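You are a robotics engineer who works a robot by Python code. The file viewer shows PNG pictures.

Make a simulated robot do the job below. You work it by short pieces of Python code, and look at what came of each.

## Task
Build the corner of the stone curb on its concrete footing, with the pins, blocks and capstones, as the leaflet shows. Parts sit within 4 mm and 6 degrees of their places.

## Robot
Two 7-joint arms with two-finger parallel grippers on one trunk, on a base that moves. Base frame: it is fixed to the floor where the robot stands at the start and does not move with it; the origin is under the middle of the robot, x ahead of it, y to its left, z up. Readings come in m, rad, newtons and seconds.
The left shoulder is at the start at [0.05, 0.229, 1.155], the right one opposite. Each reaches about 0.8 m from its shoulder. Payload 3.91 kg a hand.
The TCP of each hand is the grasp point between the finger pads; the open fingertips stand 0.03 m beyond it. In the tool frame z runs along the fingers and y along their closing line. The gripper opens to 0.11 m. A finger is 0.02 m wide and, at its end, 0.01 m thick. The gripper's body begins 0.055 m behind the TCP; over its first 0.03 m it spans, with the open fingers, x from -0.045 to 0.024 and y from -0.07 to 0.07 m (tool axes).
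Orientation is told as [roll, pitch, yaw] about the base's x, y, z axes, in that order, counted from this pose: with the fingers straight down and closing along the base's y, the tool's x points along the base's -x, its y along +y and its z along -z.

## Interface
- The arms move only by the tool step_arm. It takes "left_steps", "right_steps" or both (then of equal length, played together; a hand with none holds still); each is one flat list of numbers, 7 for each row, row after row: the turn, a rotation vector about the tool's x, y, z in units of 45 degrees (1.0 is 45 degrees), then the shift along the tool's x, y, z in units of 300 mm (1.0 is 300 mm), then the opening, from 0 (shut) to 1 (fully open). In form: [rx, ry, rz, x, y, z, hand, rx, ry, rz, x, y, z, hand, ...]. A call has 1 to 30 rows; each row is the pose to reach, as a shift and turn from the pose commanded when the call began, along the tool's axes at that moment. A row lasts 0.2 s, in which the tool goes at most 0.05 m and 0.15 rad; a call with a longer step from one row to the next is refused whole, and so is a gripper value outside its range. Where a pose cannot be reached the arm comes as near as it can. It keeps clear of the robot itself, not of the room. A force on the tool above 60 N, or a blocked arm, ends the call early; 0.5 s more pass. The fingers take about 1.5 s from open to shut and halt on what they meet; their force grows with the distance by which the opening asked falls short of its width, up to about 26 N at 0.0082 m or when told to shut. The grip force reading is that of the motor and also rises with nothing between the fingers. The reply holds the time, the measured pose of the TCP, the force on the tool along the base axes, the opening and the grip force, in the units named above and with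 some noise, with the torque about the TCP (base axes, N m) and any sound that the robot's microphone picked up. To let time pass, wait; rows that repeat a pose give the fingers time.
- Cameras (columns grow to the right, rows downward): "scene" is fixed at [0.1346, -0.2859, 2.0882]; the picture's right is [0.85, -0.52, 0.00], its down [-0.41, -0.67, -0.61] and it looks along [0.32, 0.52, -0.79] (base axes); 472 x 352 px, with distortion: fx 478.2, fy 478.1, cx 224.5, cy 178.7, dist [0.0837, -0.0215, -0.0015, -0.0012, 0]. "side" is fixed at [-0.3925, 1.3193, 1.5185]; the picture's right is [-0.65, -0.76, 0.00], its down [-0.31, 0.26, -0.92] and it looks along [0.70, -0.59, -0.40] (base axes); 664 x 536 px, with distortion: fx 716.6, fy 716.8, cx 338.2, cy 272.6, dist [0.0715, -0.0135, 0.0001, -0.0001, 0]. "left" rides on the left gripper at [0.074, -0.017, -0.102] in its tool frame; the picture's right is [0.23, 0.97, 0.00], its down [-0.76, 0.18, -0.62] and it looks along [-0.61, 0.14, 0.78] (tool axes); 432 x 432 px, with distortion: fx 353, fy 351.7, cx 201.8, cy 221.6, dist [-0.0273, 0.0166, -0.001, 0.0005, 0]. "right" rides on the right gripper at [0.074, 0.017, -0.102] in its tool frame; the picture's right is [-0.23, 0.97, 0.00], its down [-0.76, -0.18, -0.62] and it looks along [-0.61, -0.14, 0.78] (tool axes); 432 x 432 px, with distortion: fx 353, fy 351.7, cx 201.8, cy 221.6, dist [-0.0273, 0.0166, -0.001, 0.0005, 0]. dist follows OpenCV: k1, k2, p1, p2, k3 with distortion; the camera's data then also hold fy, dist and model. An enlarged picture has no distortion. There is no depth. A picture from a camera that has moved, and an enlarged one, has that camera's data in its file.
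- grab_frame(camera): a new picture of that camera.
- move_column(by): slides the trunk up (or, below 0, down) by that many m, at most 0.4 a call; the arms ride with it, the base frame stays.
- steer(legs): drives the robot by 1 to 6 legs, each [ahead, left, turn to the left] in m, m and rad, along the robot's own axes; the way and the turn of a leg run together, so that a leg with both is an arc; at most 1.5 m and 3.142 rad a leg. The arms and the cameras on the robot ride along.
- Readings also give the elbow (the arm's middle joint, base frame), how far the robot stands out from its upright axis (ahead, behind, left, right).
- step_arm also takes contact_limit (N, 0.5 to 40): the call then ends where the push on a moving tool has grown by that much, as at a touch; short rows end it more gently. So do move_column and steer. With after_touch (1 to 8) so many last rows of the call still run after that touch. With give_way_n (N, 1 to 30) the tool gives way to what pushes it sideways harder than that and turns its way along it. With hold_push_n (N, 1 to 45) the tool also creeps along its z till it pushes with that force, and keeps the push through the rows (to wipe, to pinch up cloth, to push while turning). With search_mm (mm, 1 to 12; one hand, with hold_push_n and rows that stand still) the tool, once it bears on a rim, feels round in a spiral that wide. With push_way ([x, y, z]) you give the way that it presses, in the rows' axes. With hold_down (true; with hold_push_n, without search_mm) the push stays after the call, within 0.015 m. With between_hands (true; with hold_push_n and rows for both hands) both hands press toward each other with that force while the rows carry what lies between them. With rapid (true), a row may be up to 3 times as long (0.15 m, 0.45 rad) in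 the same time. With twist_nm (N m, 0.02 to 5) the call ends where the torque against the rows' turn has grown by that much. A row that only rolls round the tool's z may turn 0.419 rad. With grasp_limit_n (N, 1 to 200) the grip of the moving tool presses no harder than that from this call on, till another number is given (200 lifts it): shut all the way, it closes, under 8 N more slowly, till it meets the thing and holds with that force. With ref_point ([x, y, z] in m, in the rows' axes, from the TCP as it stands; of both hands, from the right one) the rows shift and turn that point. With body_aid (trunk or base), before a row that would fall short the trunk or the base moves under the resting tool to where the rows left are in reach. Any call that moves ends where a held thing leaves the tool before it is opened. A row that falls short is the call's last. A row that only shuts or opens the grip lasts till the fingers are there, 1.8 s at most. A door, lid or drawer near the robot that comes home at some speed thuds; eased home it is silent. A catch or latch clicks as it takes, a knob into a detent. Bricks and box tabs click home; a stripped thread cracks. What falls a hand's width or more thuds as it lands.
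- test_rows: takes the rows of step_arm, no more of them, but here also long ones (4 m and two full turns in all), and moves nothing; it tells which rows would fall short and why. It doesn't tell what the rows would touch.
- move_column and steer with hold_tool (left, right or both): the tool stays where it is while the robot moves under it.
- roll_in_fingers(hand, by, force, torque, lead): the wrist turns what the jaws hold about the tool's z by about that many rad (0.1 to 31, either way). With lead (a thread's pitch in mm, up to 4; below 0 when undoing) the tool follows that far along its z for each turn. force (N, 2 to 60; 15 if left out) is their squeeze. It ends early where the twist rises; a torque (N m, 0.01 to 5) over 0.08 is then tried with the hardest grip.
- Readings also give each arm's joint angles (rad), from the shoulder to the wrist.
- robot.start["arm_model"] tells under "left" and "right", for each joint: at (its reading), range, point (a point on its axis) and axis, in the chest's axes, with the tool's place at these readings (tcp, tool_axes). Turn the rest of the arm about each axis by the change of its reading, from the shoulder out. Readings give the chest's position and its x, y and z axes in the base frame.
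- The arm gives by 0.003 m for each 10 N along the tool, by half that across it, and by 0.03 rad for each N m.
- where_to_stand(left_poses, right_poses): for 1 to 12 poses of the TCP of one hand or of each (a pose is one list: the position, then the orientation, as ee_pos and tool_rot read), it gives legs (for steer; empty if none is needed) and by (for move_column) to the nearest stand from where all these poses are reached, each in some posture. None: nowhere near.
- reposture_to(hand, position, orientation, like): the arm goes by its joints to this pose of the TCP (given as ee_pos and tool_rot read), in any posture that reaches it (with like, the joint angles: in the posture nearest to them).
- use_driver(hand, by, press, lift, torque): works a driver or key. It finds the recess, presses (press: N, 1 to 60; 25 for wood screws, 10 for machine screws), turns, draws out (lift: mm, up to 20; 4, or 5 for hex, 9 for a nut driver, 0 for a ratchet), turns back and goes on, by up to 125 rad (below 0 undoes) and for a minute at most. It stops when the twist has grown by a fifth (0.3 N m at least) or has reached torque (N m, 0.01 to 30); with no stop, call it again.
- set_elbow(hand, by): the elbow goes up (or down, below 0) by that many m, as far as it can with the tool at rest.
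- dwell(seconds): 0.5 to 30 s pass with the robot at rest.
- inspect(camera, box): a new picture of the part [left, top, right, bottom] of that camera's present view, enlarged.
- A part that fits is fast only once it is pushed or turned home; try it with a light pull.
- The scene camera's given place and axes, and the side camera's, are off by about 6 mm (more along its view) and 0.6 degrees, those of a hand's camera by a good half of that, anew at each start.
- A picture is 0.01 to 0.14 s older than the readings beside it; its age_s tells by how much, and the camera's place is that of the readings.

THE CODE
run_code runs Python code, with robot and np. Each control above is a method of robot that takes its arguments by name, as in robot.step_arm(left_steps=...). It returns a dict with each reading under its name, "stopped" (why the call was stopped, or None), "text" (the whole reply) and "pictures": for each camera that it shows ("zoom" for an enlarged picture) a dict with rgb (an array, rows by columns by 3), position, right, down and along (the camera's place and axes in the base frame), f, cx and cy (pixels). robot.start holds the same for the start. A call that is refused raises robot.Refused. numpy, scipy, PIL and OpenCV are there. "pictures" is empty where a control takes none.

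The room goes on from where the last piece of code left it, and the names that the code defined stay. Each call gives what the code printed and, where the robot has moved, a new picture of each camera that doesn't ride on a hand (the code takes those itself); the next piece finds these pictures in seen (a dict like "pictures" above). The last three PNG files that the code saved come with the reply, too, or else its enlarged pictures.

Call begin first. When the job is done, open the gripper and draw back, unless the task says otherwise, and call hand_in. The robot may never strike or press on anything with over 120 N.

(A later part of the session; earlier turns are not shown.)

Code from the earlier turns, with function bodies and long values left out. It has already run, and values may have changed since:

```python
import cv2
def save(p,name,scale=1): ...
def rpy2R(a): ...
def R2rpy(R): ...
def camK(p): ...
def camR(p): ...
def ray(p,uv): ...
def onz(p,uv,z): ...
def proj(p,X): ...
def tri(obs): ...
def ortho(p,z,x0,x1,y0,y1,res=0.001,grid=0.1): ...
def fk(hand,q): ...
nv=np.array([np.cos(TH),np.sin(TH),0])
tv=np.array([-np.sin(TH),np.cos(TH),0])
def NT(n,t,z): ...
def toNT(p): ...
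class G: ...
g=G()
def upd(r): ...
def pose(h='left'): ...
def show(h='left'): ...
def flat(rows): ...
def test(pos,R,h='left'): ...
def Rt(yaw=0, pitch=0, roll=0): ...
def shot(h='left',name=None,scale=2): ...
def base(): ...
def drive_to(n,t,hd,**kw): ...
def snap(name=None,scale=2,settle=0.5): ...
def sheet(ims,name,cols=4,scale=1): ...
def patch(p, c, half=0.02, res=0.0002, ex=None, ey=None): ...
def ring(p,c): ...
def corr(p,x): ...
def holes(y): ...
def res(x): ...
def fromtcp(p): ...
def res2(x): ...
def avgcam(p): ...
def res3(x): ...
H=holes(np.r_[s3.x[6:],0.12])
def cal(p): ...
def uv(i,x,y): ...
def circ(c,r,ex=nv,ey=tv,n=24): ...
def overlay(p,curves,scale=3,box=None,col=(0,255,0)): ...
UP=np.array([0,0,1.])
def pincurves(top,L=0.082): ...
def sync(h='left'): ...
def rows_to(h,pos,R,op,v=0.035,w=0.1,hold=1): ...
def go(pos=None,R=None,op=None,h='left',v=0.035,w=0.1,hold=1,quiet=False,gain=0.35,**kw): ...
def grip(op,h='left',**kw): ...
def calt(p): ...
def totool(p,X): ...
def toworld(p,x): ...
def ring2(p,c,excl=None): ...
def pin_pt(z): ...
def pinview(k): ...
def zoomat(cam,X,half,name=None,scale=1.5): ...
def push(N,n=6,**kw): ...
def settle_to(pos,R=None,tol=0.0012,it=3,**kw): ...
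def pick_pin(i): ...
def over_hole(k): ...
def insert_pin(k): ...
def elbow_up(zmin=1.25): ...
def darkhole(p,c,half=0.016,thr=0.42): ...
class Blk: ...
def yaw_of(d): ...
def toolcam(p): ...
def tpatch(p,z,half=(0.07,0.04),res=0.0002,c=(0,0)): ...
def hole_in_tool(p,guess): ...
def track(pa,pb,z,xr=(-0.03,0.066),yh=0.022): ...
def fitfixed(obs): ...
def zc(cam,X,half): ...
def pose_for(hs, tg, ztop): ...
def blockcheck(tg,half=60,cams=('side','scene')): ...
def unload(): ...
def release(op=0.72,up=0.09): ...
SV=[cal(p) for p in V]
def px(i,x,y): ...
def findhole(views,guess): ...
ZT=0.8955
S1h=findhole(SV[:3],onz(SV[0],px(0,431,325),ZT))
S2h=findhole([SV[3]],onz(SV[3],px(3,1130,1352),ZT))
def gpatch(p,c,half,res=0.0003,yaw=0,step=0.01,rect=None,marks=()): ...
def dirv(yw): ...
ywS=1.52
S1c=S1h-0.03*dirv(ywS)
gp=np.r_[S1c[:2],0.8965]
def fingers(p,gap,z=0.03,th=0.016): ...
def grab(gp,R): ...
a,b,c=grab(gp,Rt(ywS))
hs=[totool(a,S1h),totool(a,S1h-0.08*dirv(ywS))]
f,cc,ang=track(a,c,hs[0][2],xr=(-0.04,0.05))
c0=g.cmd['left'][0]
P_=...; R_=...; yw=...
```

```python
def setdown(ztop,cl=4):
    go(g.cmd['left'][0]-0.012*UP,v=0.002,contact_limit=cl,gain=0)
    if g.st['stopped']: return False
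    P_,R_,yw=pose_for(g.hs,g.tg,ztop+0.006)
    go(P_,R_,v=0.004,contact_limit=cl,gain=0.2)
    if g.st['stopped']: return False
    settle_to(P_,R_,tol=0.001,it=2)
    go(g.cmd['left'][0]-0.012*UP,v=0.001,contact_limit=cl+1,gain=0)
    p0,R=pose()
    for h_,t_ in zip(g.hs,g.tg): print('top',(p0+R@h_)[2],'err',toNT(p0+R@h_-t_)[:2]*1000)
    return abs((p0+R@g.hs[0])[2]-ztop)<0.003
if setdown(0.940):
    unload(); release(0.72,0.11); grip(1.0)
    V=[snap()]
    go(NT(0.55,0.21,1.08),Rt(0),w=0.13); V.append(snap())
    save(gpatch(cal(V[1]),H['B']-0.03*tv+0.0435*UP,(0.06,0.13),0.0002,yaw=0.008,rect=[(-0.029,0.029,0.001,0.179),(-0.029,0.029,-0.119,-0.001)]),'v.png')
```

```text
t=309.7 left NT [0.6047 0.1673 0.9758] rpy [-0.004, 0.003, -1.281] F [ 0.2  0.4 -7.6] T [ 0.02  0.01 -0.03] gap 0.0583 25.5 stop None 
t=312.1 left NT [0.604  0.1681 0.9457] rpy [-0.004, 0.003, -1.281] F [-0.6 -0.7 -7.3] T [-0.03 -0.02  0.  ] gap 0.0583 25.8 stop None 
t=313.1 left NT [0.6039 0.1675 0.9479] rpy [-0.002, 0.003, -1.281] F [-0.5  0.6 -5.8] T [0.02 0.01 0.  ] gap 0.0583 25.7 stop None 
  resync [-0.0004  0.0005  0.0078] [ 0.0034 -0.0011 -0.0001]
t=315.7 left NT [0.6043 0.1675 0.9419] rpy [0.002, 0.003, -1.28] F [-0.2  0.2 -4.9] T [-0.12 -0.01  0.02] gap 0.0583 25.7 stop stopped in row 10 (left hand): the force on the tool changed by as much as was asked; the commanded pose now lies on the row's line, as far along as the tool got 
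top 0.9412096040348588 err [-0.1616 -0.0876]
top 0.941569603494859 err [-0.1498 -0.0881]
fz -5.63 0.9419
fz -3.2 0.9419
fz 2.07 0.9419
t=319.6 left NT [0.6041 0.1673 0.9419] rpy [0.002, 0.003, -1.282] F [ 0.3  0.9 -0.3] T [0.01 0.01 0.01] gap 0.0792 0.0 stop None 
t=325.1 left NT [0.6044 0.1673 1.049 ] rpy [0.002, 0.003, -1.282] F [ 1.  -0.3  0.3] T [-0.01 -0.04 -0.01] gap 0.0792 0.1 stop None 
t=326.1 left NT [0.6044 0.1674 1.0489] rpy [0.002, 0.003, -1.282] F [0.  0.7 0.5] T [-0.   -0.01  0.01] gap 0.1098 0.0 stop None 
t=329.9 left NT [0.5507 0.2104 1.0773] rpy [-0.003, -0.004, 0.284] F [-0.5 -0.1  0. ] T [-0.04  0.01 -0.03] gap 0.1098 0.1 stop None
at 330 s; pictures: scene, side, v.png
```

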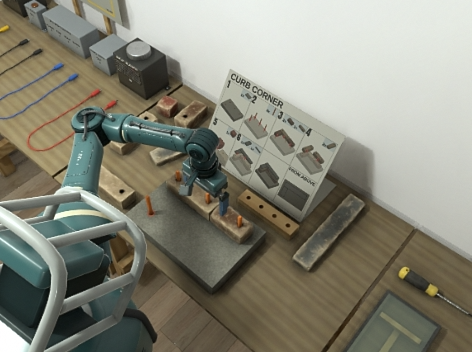

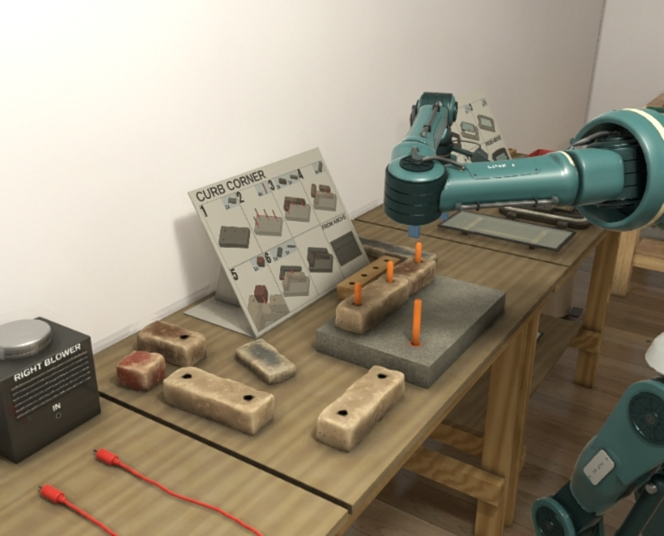

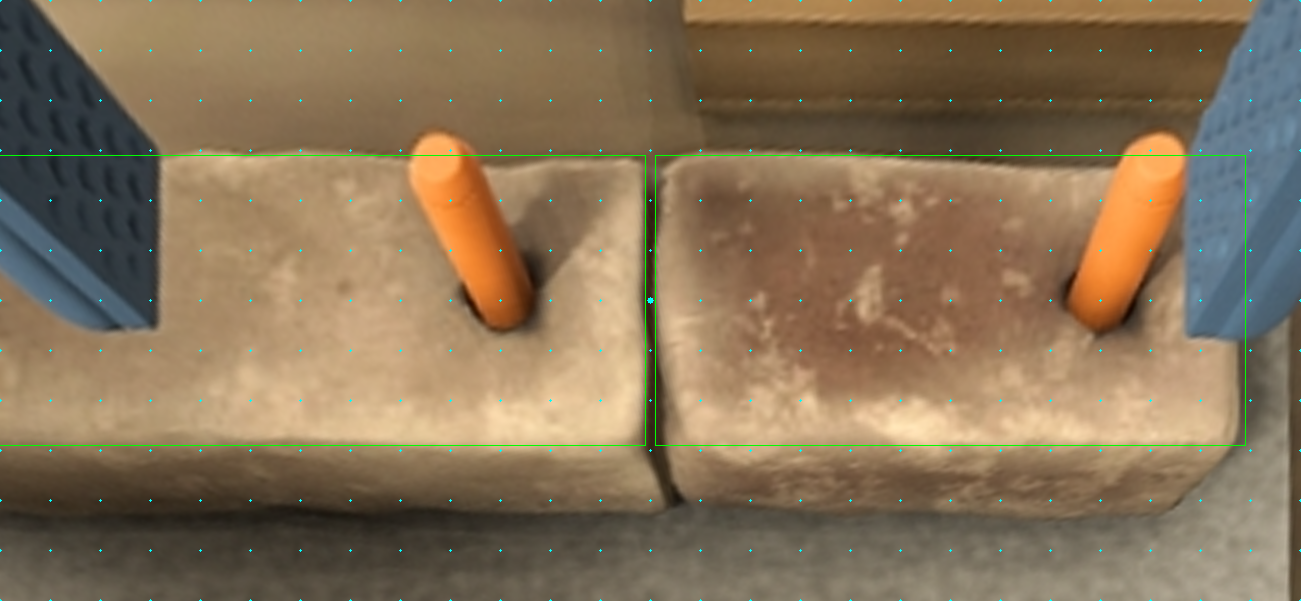

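```python
go(g.cmd['left'][0]+0.03*UP)
r=drive_to(0.068,0.45,-0.76); sync(); sync('right')
print(r['text'])
for n,t,z,yw in [(0.865,0.59,1.03,0.1),(0.865,0.59,0.896,0.1),(0.513,0.377,0.94,0),(0.84,0.68,0.896,0.3)]:
    print(n,t,z,test(NT(n,t,z),Rt(yw)))
```

```text
t=331.2 left NT [0.5486 0.2112 1.108 ] rpy [-0.007, -0.004, 0.28] F [-0.7 -0.2  0. ] T [-0.    0.02 -0.01] gap 0.1098 0.1 stop None 
base NT [0.0689 0.4451 0.    ] -0.752 None [0.409, 0.295, 0.594, 0.584]
t=335.6 left NT [0.5482 0.3166 1.1076] rpy [-0.002, -0.001, -0.209] F [ 0.1  0.3 -0.4] T [-0.01  0.01 -0.01] gap 0.1098 0.1 stop None 
t: 335.6
left_ee_pos: [0.438, 0.4571, 1.1076]
left_tool_rot: [-0.002, -0.001, -0.209]
left_ft_force: [0.0, 0.3, -0.4]
left_ft_torque: [-0.01, 0.01, -0.01]
left_finger_gap: 0.1098
left_finger_force: 0.1
left_joint angles: [1.368, 1.358, -1.079, 2.094, 1.682, -1.843, 1.283]
left_elbow: [0.3949, 0.7423, 1.2131]
right_ee_pos: [-0.0316, 0.0395, 1.1708]
right_tool_rot: [0.004, 0.002, -1.553]
right_ft_force: [-0.2, 0.3, -1.1]
right_ft_torque: [-0.02, 0.01, 0.02]
right_finger_gap: 0.11
right_finger_force: 0.1
right_joint angles: [1.929, 1.281, -1.405, 2.281, -1.145, 1.876, -1.262]
right_elbow: [-0.3108, -0.0352, 1.262]
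trunk travel left (down, up): [-0.441, 0.062]
robot x, y, heading: [-0.0581, 0.4466, -0.752]
stands out: [0.409, 0.295, 0.594, 0.584]
chest position: [-0.0608, 0.4474, 1.2214]
chest axes: [[0.7308, -0.6826, 0.0], [0.6826, 0.7308, 0.0005], [-0.0004, -0.0004, 1.0]]
0.865 0.59 1.03 every row is in reach
0.865 0.59 0.896 every row is in reach
0.513 0.377 0.94 every row is in reach
0.84 0.68 0.896 every row is in reach
at 336 s; pictures: scene, side
```

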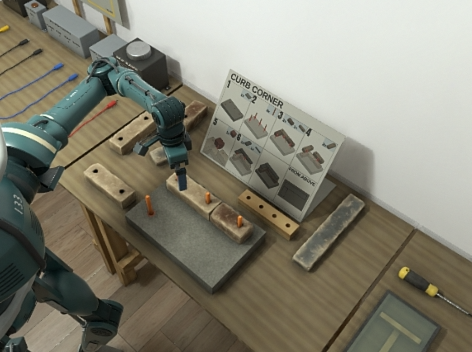

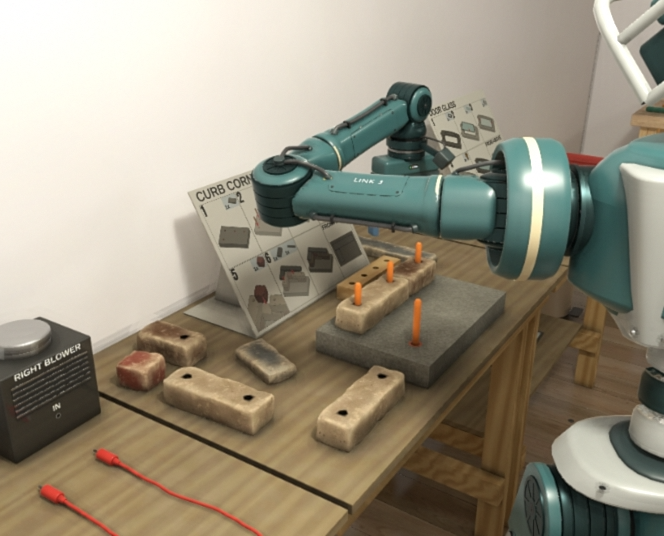

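```python
go(NT(0.53,0.36,1.08),Rt(-1.0),w=0.13); k1=snap()
go(NT(0.64,0.62,1.08),Rt(0),w=0.13)
V=[]
for n,t,z,yw,pt in [(0.81,0.62,1.04,0.0,0),(0.84,0.66,1.05,-1.3,0),(0.83,0.60,1.05,1.2,0)]:
    tx=test(NT(n,t,z),Rt(yw,pt))
    if 'every row' not in tx: print(n,t,z,yw,tx); continue
    go(NT(n,t,z),Rt(yw,pt),w=0.13); V.append(snap())
    print(g.st['left_elbow'],g.st['left_joint angles'])
sheet([overlay(cal(k1),[circ(H[k]+0.085*UP,0.004) for k in 'ABCD']+[circ(H['D'],0.0098)],2)]+[overlay(cal(p),[circ(S2h,0.007)],2) for p in V],'v.png',2)
```

```text
t=337.1 left NT [0.532 0.359 1.079] rpy [-0.002, -0.001, -0.716] F [-0.6  0.6  0.3] T [ 0.02 -0.01  0.01] gap 0.1098 0.0 stop None 
t=340.4 left NT [0.6401 0.6195 1.0808] rpy [-0.005, -0.002, 0.283] F [-0.3 -0.3  0.2] T [-0.02 -0.01 -0.03] gap 0.1098 0.1 stop None 
t=342.3 left NT [0.8083 0.6189 1.0394] rpy [0.0, -0.001, 0.283] F [ 0.2  0.3 -0.1] T [-0.02  0.03 -0.02] gap 0.1098 0.0 stop None 
[0.3044, 0.8394, 1.2473] [1.22, 1.815, -1.33, 1.187, 1.686, -1.506, 0.414]
t=345.8 left NT [0.8412 0.659  1.0486] rpy [-0.001, -0.002, -1.022] F [ 0.4  0.3 -0.4] T [0.02 0.03 0.02] gap 0.1098 0.0 stop None 
[0.3262, 0.8232, 1.2393] [1.203, 1.723, -1.25, 0.876, 1.642, -1.573, -1.105]
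t=350.9 left NT [0.8315 0.6001 1.0494] rpy [0.0, -0.005, 1.482] F [-0.6  0.3 -0.3] T [ 0.02 -0.02  0.  ] gap 0.1098 0.0 stop None 
[0.3326, 0.8186, 1.2379] [1.096, 1.707, -1.124, 1.044, 1.632, -1.583, 1.585]
at 351 s; pictures: scene, side, v.png
```

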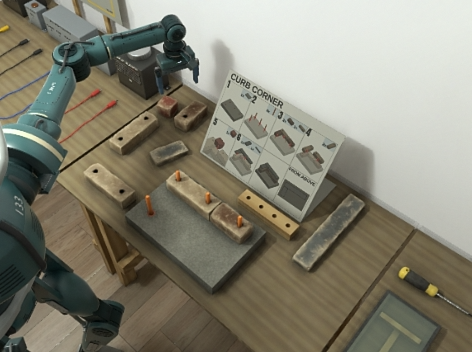

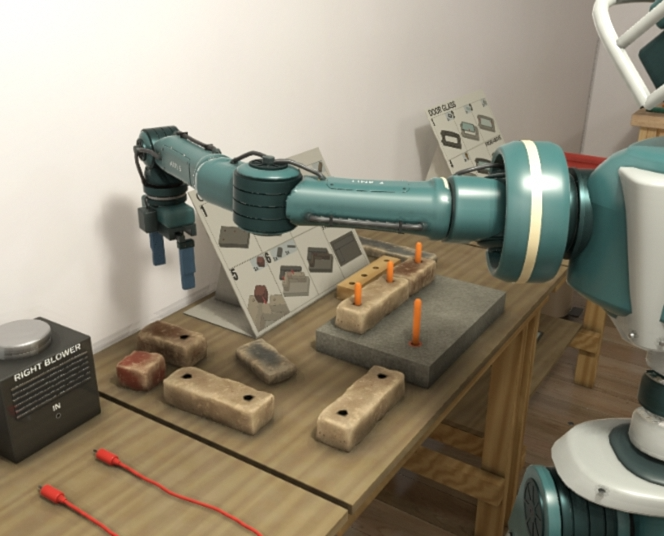

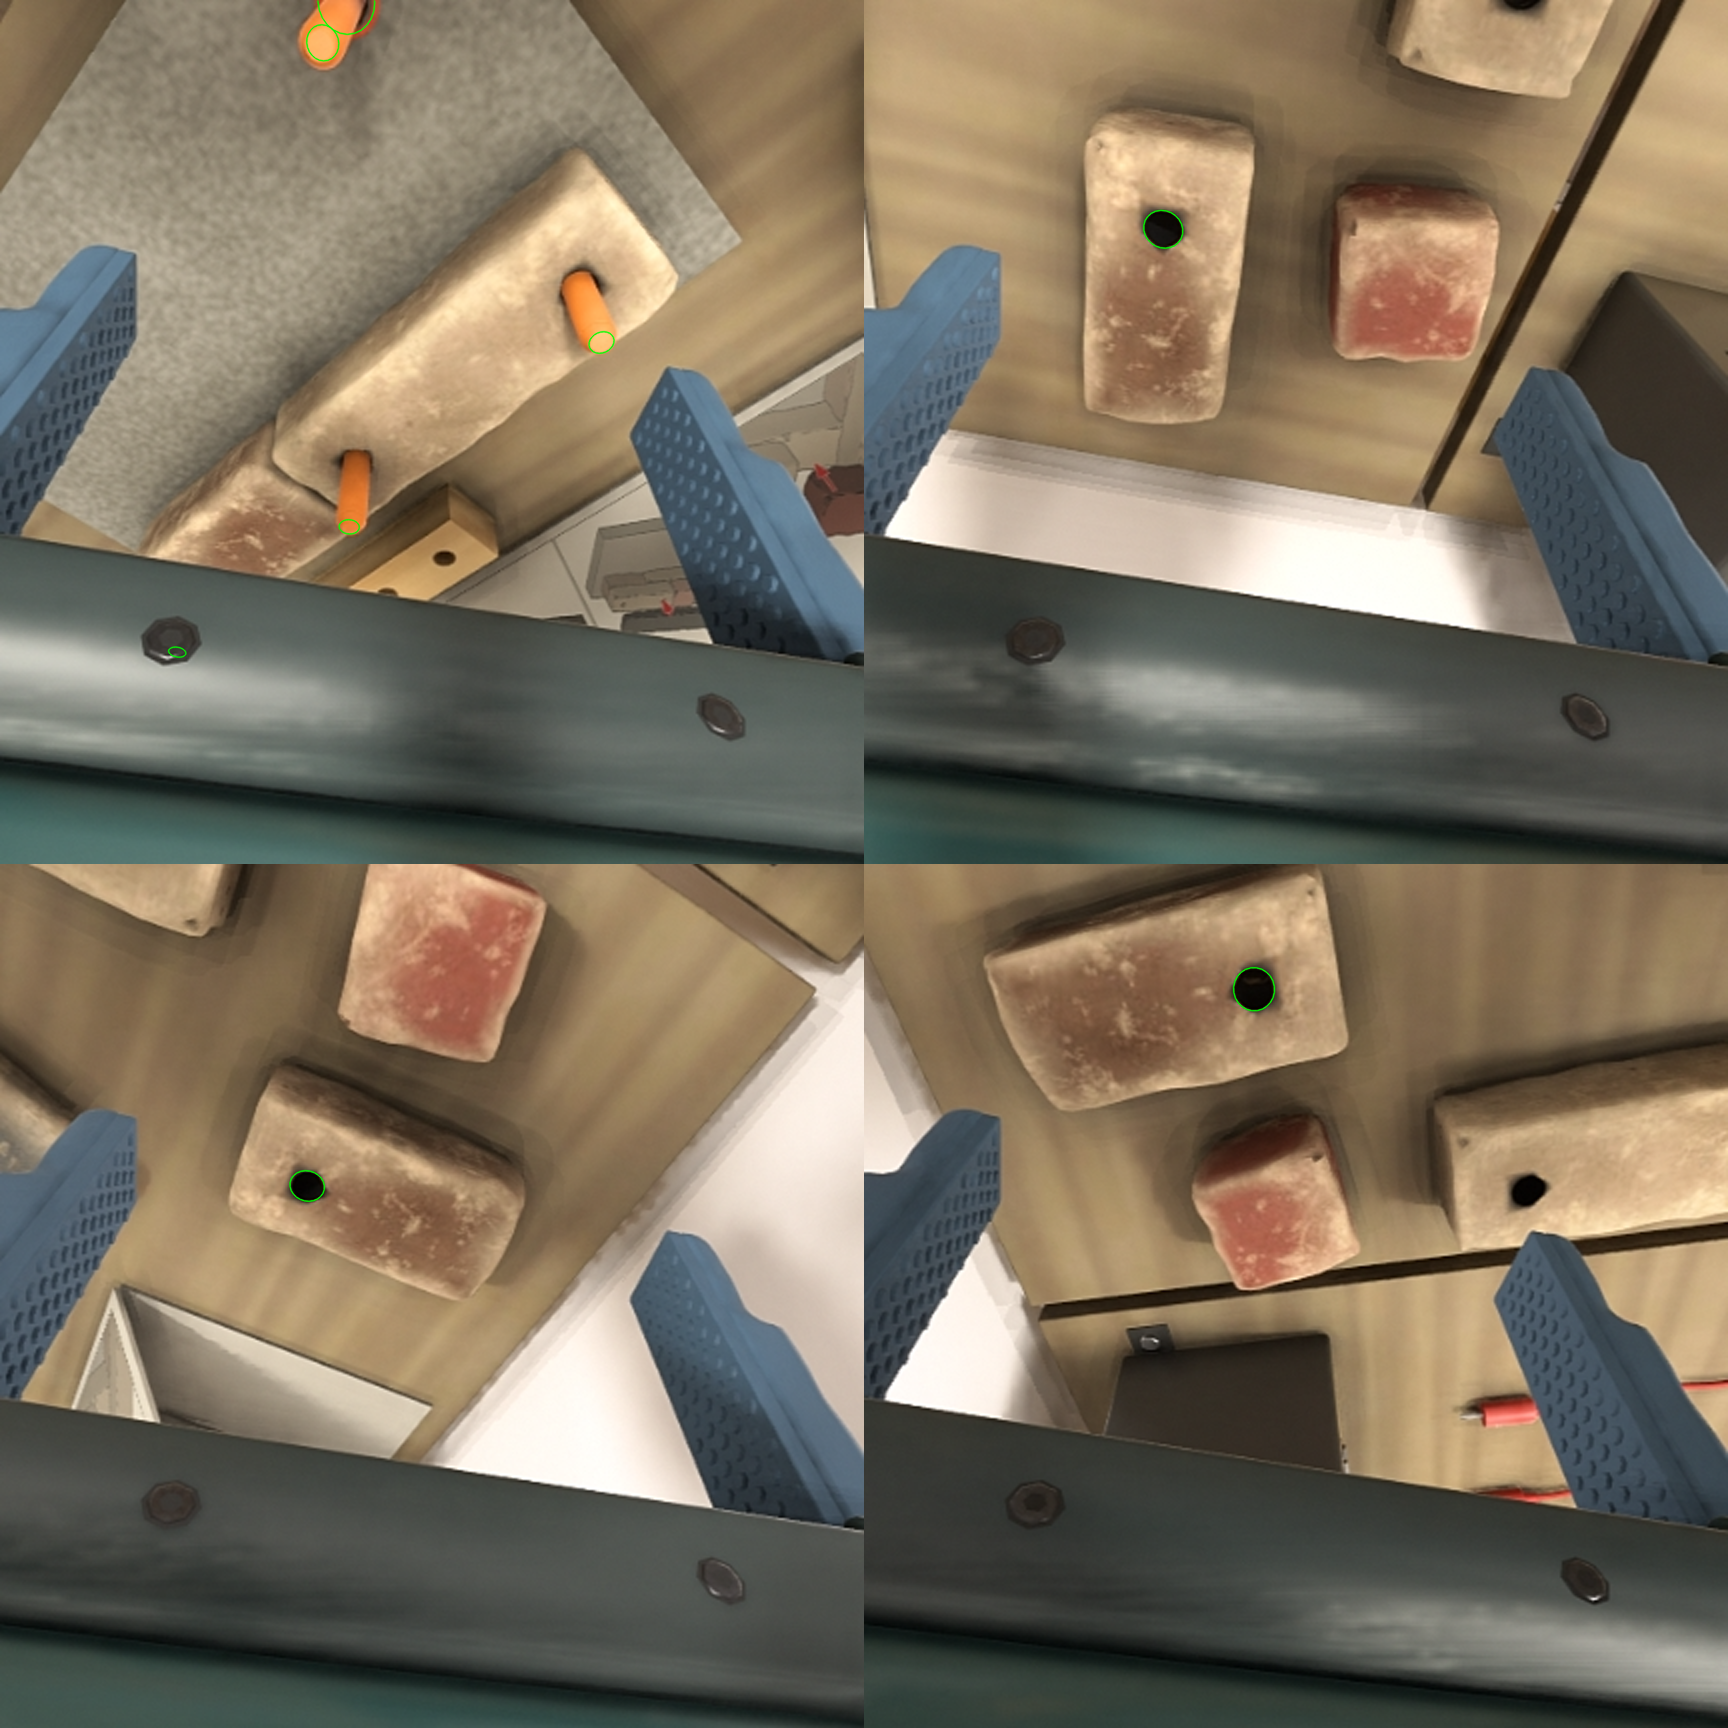

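```python
FV=[cal(p) for p in V]
S2h=findhole(FV,S2h)
yw2=0.09
S2c=S2h+0.03*dirv(yw2)
ref=gpatch(SV[2],S1c,(0.07,0.05),0.00025,yaw=ywS+np.pi,rect=[(-0.059,0.059,-0.029,0.029)])
sheet([ref]+[gpatch(p,S2c,(0.07,0.05),0.00025,yaw=yw2,rect=[(-0.059,0.059,-0.029,0.029)]) for p in FV],'v.png',4)
def hp(i):
    f=np.log(cv2.cvtColor(i,cv2.COLOR_RGB2GRAY).astype(np.float32)+20); f=cv2.GaussianBlur(f,(0,0),2)-cv2.GaussianBlur(f,(0,0),10); return np.clip(f,-0.06,0.06)
A_=hp(gpatch(SV[2],S1c,(0.05,0.022),0.00025,yaw=ywS+np.pi,step=0))
for p in FV:
    B_=hp(gpatch(p,S2c,(0.05,0.022),0.00025,yaw=yw2,step=0))
    cc,Wm=cv2.findTransformECC(A_,B_,np.eye(2,3,dtype=np.float32),cv2.MOTION_EUCLIDEAN,(3,200,1e-6),None,1); print(cc,np.arctan2(Wm[1,0],Wm[0,0]),Wm@[88,200,1]-[88,200])
CU=onz(FV[0],px(1,1413,285),ZT); print(toNT(CU))
sheet([gpatch(p,CU,(0.05,0.05),0.0002,yaw=0.2,rect=[(-0.029,0.029,-0.029,0.029)]) for p in FV],'c.png',3)
```

```text
tri [0.8353 0.5858 0.8956] [[-0.2, 0.3], [-0.3, -0.3], [-0.1, 0.0]] plane [0.8354 0.5857 0.8955] [0.2497 0.0649]
0.8747583094580897 0.005815127 [-0.1223  0.6112]
0.8777110766751314 0.0071058203 [ 1.3477 -1.5637]
0.8651141638715185 0.0050483914 [-0.0879  0.0346]
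[0.8353 0.6806 0.8955]
at 351 s; pictures: v.png, c.png
```

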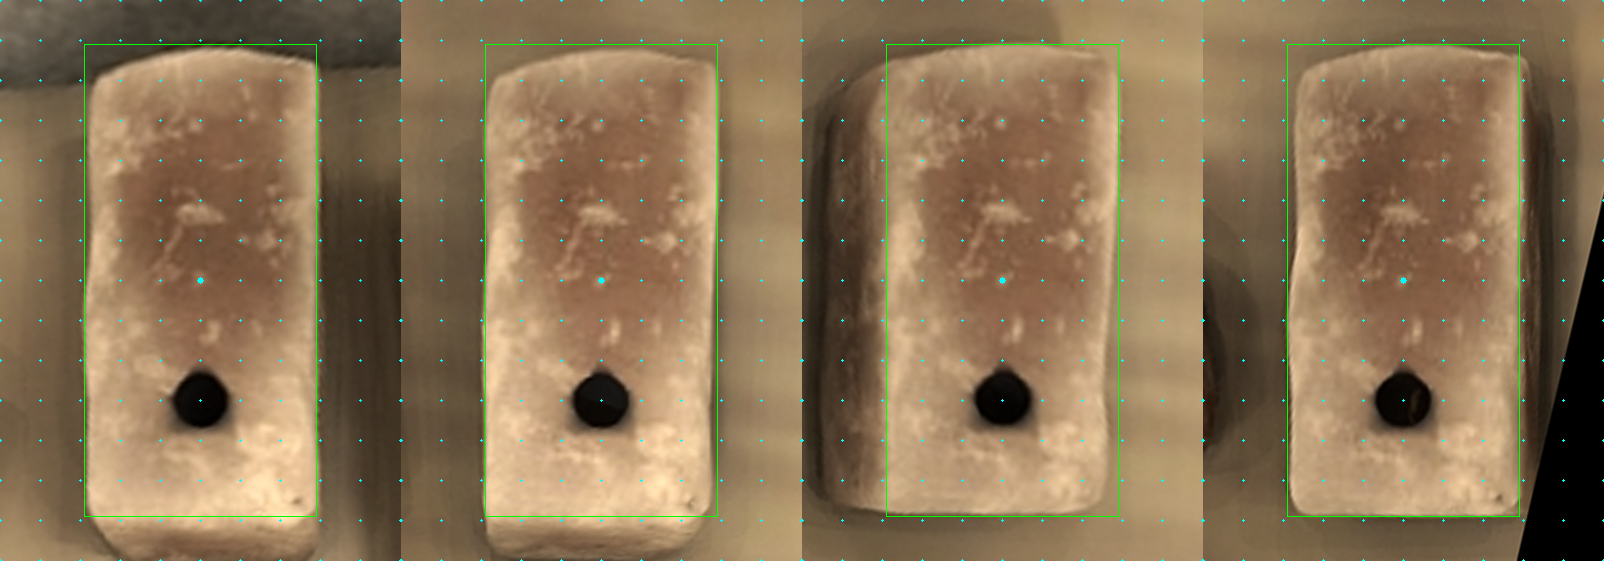

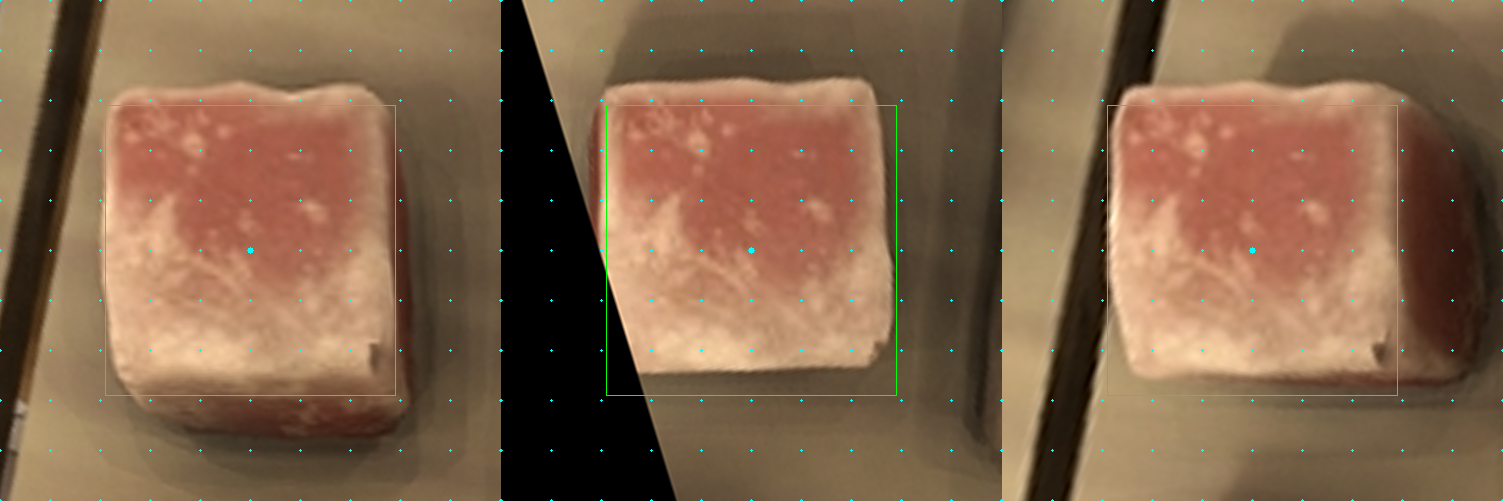

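```python
yw2=0.085; S2c=S2h+0.03*dirv(yw2); gp=np.r_[S2c[:2],0.8965]
go(gp+0.13*UP,Rt(yw2),op=0.66,w=0.13)
go(gp+0.045*UP,Rt(yw2),v=0.02); settle_to(gp+0.045*UP,Rt(yw2),it=2)
a,b,c=grab(gp,Rt(yw2))
hs=[totool(a,S2h),totool(a,S2h+0.06*dirv(yw2))]; print(hs)
for p in (a,b,c): print(hole_in_tool(p,hs[0]))
f,cc,ang=track(a,c,hs[0][2],xr=(-0.035,0.055)); print(cc,ang,f(hs[0]),f(hs[1]))
print(g.st['left_elbow'],g.st['left_joint angles'])
```

```text
t=354.0 left NT [0.866  0.5876 1.0283] rpy [0.0, 0.003, 0.366] F [ 0.7  0.5 -0.4] T [-0.   -0.01 -0.01] gap 0.073 0.0 stop None 
t=355.7 left NT [0.8678 0.588  0.9406] rpy [0.001, 0.004, 0.368] F [-0.2  0.9 -0.6] T [-0.02 -0.    0.01] gap 0.073 0.0 stop None 
t=356.8 left NT [0.8634 0.5869 0.9418] rpy [0.001, 0.004, 0.368] F [-0.3 -0.   0.7] T [ 0.01  0.03 -0.01] gap 0.073 0.0 stop None 
t=359.6 left NT [0.8658 0.5885 0.8978] rpy [0.001, 0.004, 0.368] F [-0.1  0.3 -0.4] T [-0.01  0.    0.01] gap 0.073 0.0 stop None 
t=360.1 left NT [0.8651 0.5878 0.8973] rpy [0.001, 0.004, 0.368] F [ 0.2 -0.1  0.8] T [-0.05 -0.02  0.  ] gap 0.073 0.1 stop None 
t=361.6 left NT [0.8648 0.5881 0.8972] rpy [0.004, -0.001, 0.369] F [-0.7 -0.2  0.5] T [-0.07 -0.08  0.02] gap 0.0583 25.6 stop None 
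t=362.1 left NT [0.8649 0.5881 0.8972] rpy [0.003, -0.001, 0.366] F [-0.4  1.3  0.1] T [-0.11 -0.18  0.06] gap 0.0583 26.0 stop None 
t=364.6 left NT [0.8646 0.5891 0.9152] rpy [0.004, -0.001, 0.367] F [-0.3 -0.9 -6.5] T [ 0.01 -0.02 -0.03] gap 0.0583 25.7 stop None 
t=365.6 left NT [0.8639 0.5896 0.9146] rpy [0.004, -0.001, 0.367] F [-0.  -0.4 -6.6] T [ 0.01 -0.    0.01] gap 0.0583 25.4 stop None 
[-0.01, -0.19, -6.82]
[array([0.0299, 0.0005, 0.0018]), array([-0.0301,  0.0005,  0.0016])]
(array([0.0292, 0.0008, 0.0018]), np.float64(0.0074871844839624075))
(array([0.0289, 0.0003, 0.0018]), np.float64(0.0074846012331453915))
(array([0.0289, 0.0003, 0.0018]), np.float64(0.007522449980965928))
0.9710546935284811 -0.0005237496 [ 0.0296 -0.0001  0.0018] [-0.0304 -0.      0.0016]
[0.3762, 0.7696, 1.1806] [0.808, 1.435, -1.127, 0.674, 1.758, -1.302, 0.312]
at 366 s; pictures: scene, side, v.png
```

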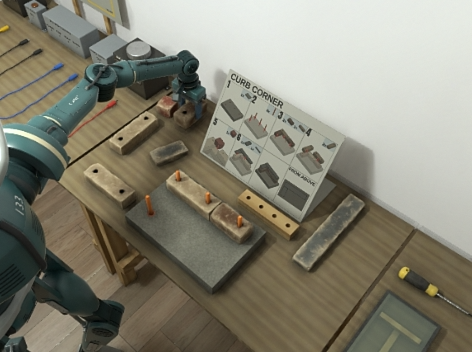

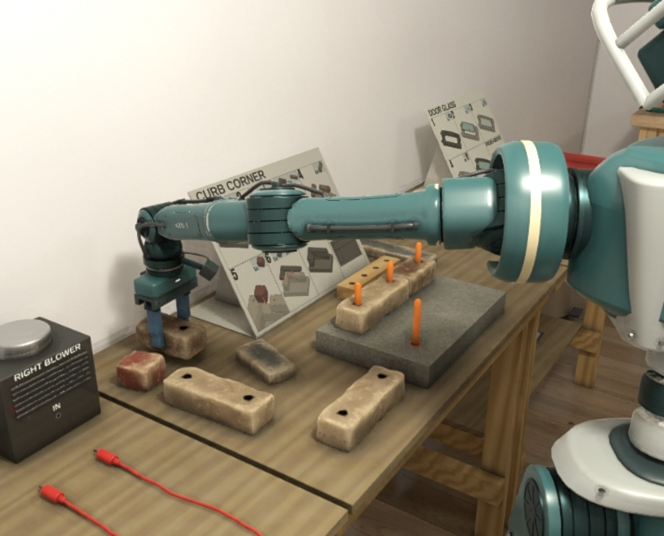

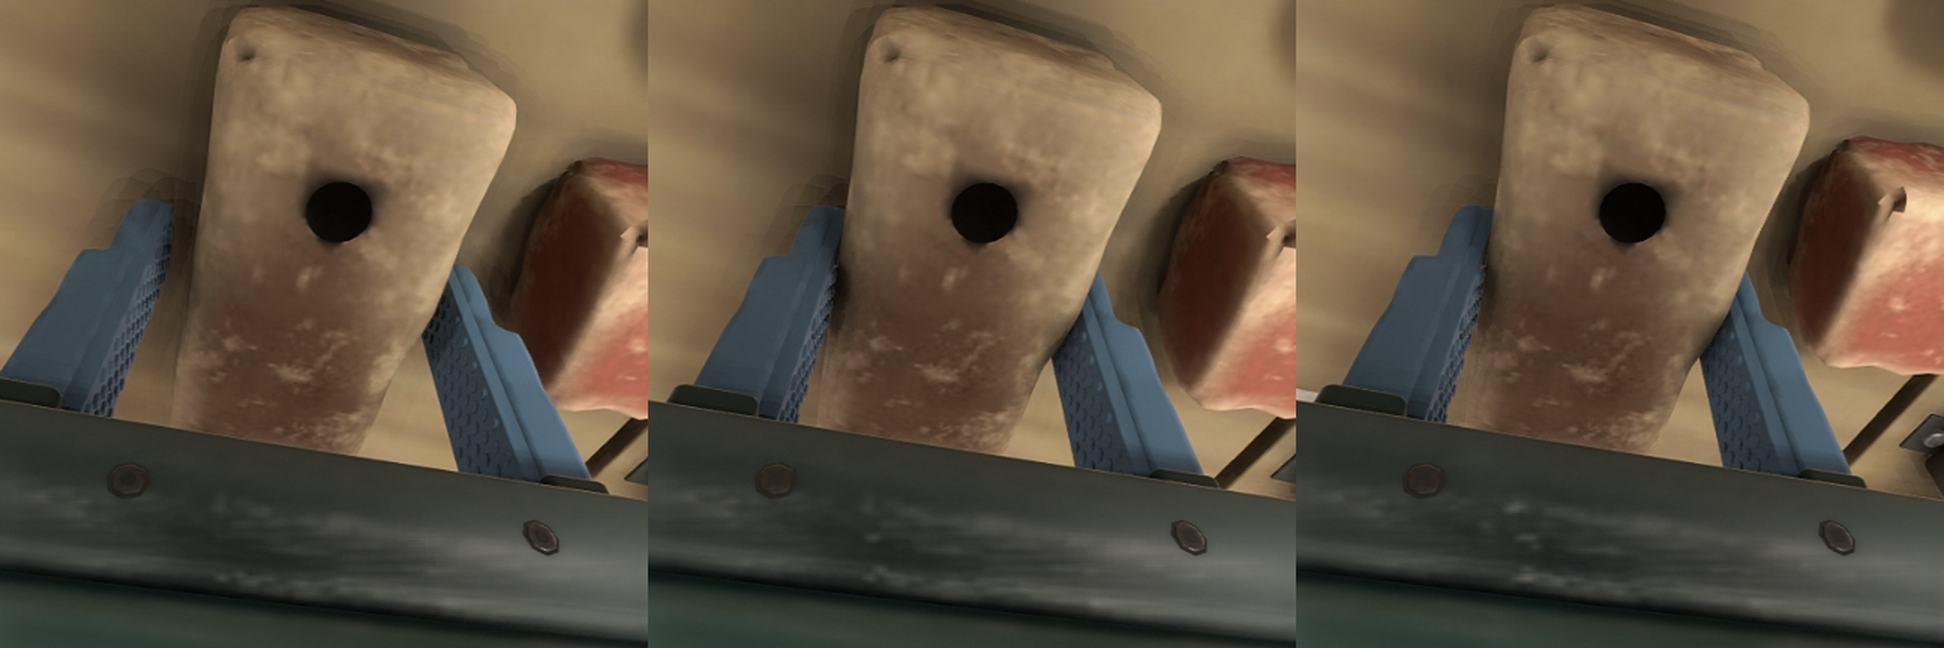

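```python
g.hs=[np.array([0.0291,0.0002,0.0016]),np.array([-0.0909,0.0002,0.0016])]
g.tg=[H['D']-0.0005*nv,H['A']-0.0005*nv]
c0=g.cmd['left'][0]
go(np.r_[c0[:2],1.0],v=0.02)
go(NT(0.66,0.58,1.075),v=0.025)
P_,R_,yw=pose_for(g.hs,g.tg,1.075); print(toNT(P_),yw,test(P_,R_))
go(P_,R_,v=0.02,w=0.08)
print(g.st['left_elbow'],g.st['left_joint angles'])
P_,R_,yw=pose_for(g.hs,g.tg,1.036)
go(P_,R_,v=0.01,contact_limit=5); settle_to(P_,R_)
p=blockcheck(g.tg)
```

```text
t=367.5 left NT [0.8654 0.587  1.0005] rpy [0.003, -0.001, 0.37] F [ 0.9 -0.1 -7.2] T [ 0.01 -0.01  0.01] gap 0.0583 25.7 stop None 
t=370.1 left NT [0.6602 0.5793 1.0747] rpy [0.004, -0.004, 0.369] F [ 0.1 -0.1 -7.2] T [0.   0.   0.02] gap 0.0583 25.6 stop None 
[0.5115 0.377  1.0766] 0.007894843276153196 every row is in reach
t=373.5 left NT [0.5097 0.377  1.0763] rpy [-0.001, -0.004, 0.29] F [ 0.1  0.6 -7.3] T [ 0.01  0.02 -0.03] gap 0.0583 25.9 stop None 
[0.3481, 0.8013, 1.2314] [0.923, 1.618, -0.737, 2.372, 1.723, -1.679, 1.815]
t=375.6 left NT [0.5104 0.3779 1.0378] rpy [-0.001, -0.004, 0.29] F [ 1.1 -0.1 -6.4] T [ 0.03 -0.01 -0.02] gap 0.0583 26.3 stop None 
t=377.8 left NT [0.5127 0.3775 1.0393] rpy [-0.001, -0.002, 0.29] F [-0.8  0.1 -7.4] T [ 0.01 -0.01  0.02] gap 0.0583 26.0 stop None 
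near hole in tool [0.0284 0.0004 0.0016] 0.006923828686356759
hole [0.4835 0.3775 1.0375] err mm [1.0766 0.5215]
hole [0.6035 0.3783 1.0378] err mm [1.0771 0.4142]
at 378 s; pictures: scene, side, z0.png, z1.png, c.png
```

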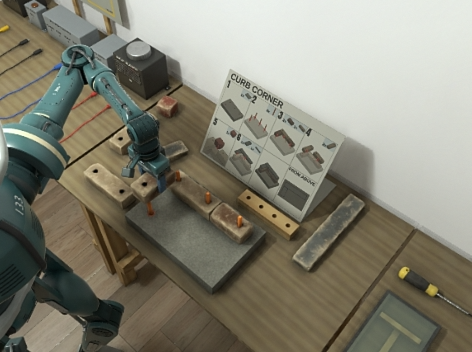

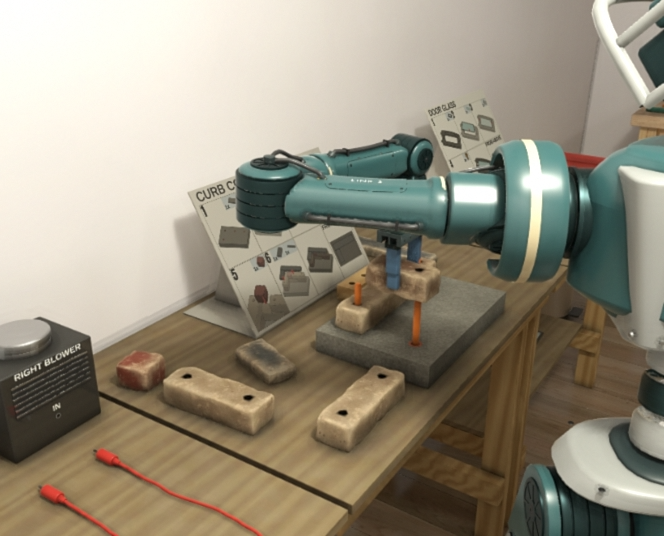

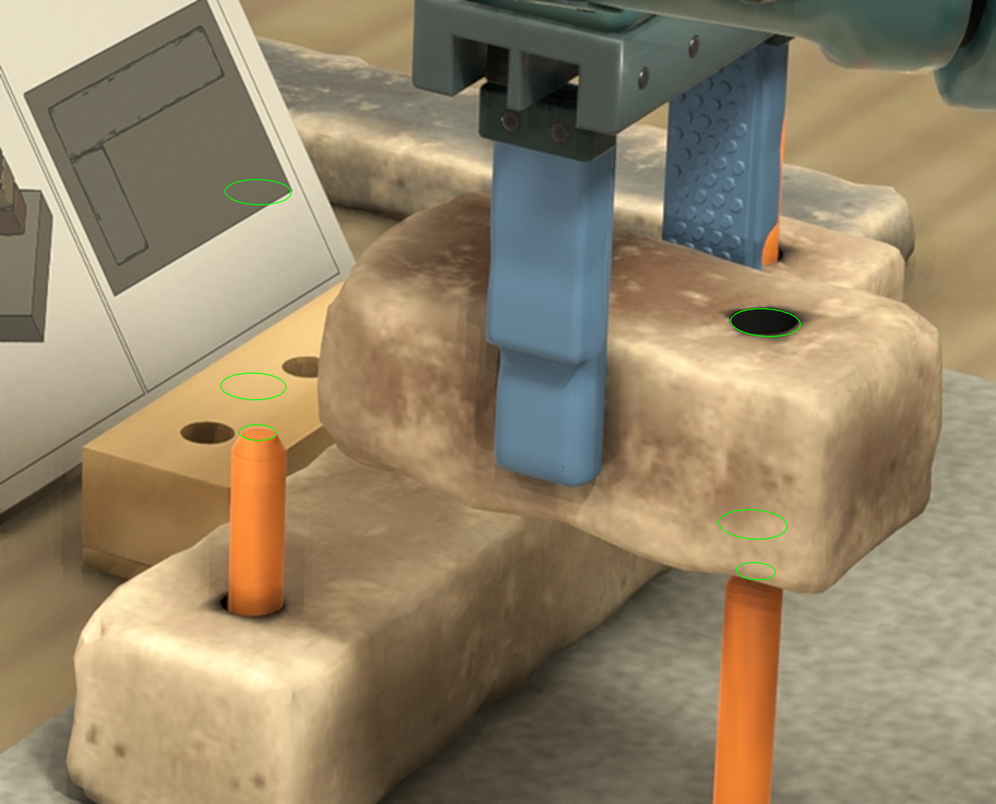

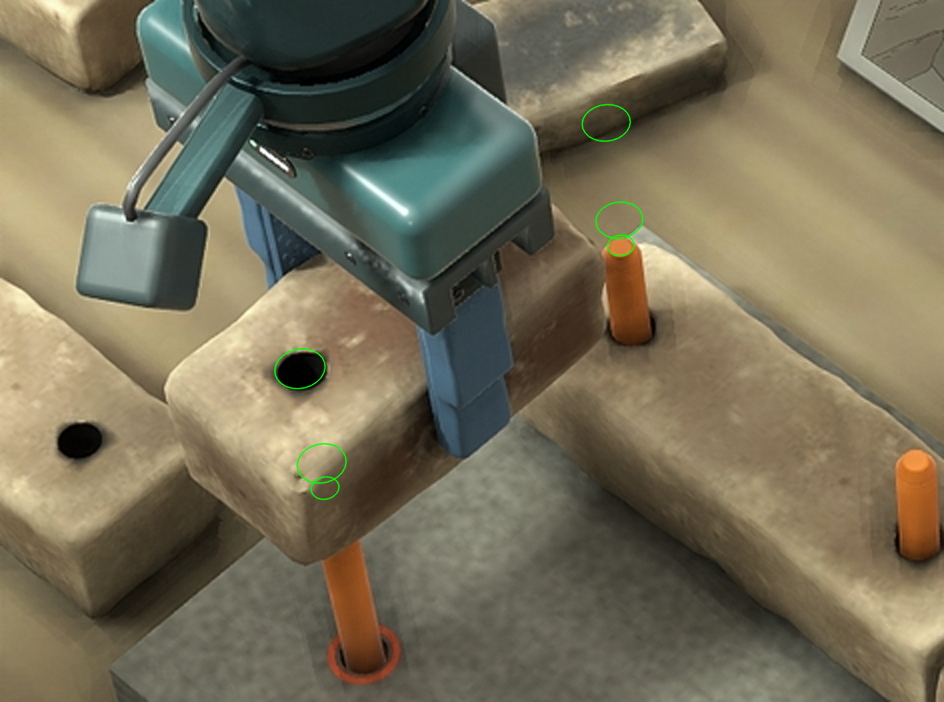

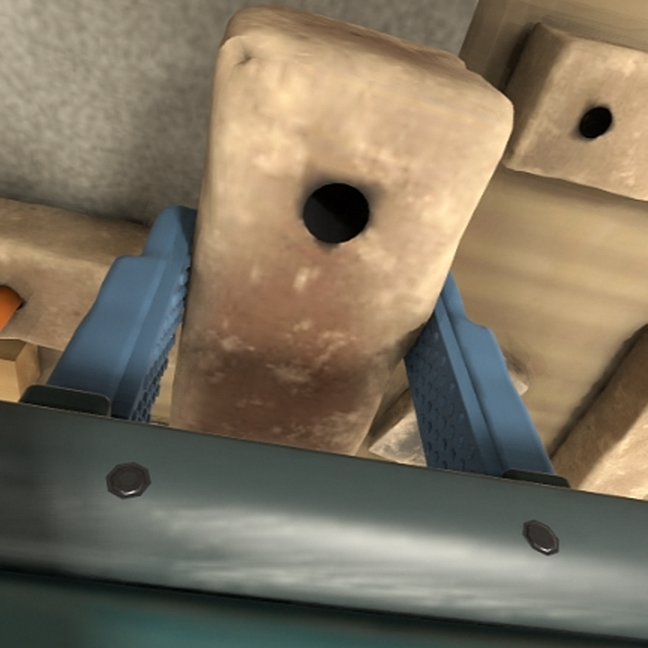

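```python
g.hs=[np.array([0.0287,0.0003,0.0016]),np.array([-0.0913,0.0003,0.0016])]
go(g.cmd['left'][0]-0.001*nv-0.0003*tv,gain=0)
go(g.cmd['left'][0]-0.025*UP,v=0.002,contact_limit=4,gain=0); assert not g.st['stopped']
P_,R_,yw=pose_for(g.hs,g.tg,0.988)
go(P_,R_,v=0.004,contact_limit=4,gain=0.2); assert not g.st['stopped']
settle_to(P_,R_,tol=0.001,it=2)
if setdown(0.9405):
    unload(); release(0.72,0.11); grip(1.0)
    V=[snap()]
    go(NT(0.53,0.41,1.08),Rt(-1.4),w=0.13); V.append(snap())
    sheet([gpatch(cal(p),H['A']-0.06*nv+0.0435*UP,(0.11,0.06),0.00025,yaw=0.008,rect=[(0.031,0.089,-0.149,0.029),(-0.089,0.029,-0.029,0.029)]) for p in V],'v.png',2)
```

```text
t=378.8 left NT [0.5121 0.3766 1.038 ] rpy [-0.001, -0.004, 0.29] F [ 0.5 -0.1 -7.7] T [-0.02 -0.02  0.  ] gap 0.0583 25.8 stop None 
t=382.2 left NT [0.5109 0.3765 1.0126] rpy [-0.001, -0.004, 0.29] F [-0.2 -1.1 -7.2] T [-0.01 -0.01 -0.01] gap 0.0583 25.4 stop None 
t=384.4 left NT [0.5118 0.3771 0.9907] rpy [-0.001, -0.002, 0.29] F [-0.6 -0.1 -6.6] T [0.02 0.   0.01] gap 0.0583 25.7 stop None 
t=384.9 left NT [0.5111 0.3769 0.9893] rpy [-0.001, -0.004, 0.29] F [ 1.4  0.5 -6.5] T [0.01 0.02 0.  ] gap 0.0583 25.8 stop None 
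t=387.1 left NT [0.5109 0.3762 0.9766] rpy [-0.001, -0.002, 0.29] F [-0.  -0.5 -7. ] T [-0.03  0.01 -0.01] gap 0.0583 25.9 stop None 
t=389.5 left NT [0.5098 0.3772 0.9475] rpy [-0.001, -0.002, 0.29] F [-0.7  0.5 -5.2] T [ 0.02 -0.01  0.01] gap 0.0583 26.0 stop None 
t=390.5 left NT [0.5112 0.3762 0.9493] rpy [-0.001, -0.002, 0.29] F [-0.3  0.2 -7. ] T [ 0.   -0.03  0.  ] gap 0.0583 26.1 stop None 
  resync [ 0.0003 -0.0001  0.0052] [ 0.0015 -0.0016 -0.0009]
t=393.3 left NT [0.5119 0.3774 0.9418] rpy [0.001, -0.002, 0.29] F [-0.7 -0.4 -4.1] T [ 0.07 -0.11 -0.01] gap 0.0583 25.3 stop stopped in row 11 (left hand): the force on the tool changed by as much as was asked; the commanded pose now lies on the row's line, as far along as the tool got 
top 0.9401429040376139 err [0.8159 0.507 ]
top 0.9403829038776139 err [0.8165 0.3996]
fz -5.84 0.9418
fz -0.07 0.9418
t=396.5 left NT [0.5117 0.3784 0.9412] rpy [0.001, -0.004, 0.289] F [-0.6 -0.  -0.8] T [-0.01  0.   -0.01] gap 0.0792 0.2 stop None 
t=401.4 left NT [0.5124 0.3779 1.051 ] rpy [0.001, -0.002, 0.289] F [-0.3  0.4  1.2] T [-0.01 -0.03 -0.04] gap 0.0792 0.1 stop None 
t=402.4 left NT [0.5128 0.3782 1.0514] rpy [0.001, -0.002, 0.289] F [-0.6  0.5  0.3] T [0.02 0.   0.  ] gap 0.1098 0.1 stop None 
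t=405.9 left NT [0.5294 0.4105 1.0776] rpy [-0.005, -0.001, -1.112] F [ 0.2 -0.2 -0.7] T [-0.   -0.04 -0.02] gap 0.1098 0.0 stop None
at 406 s; pictures: scene, side, v.png
```

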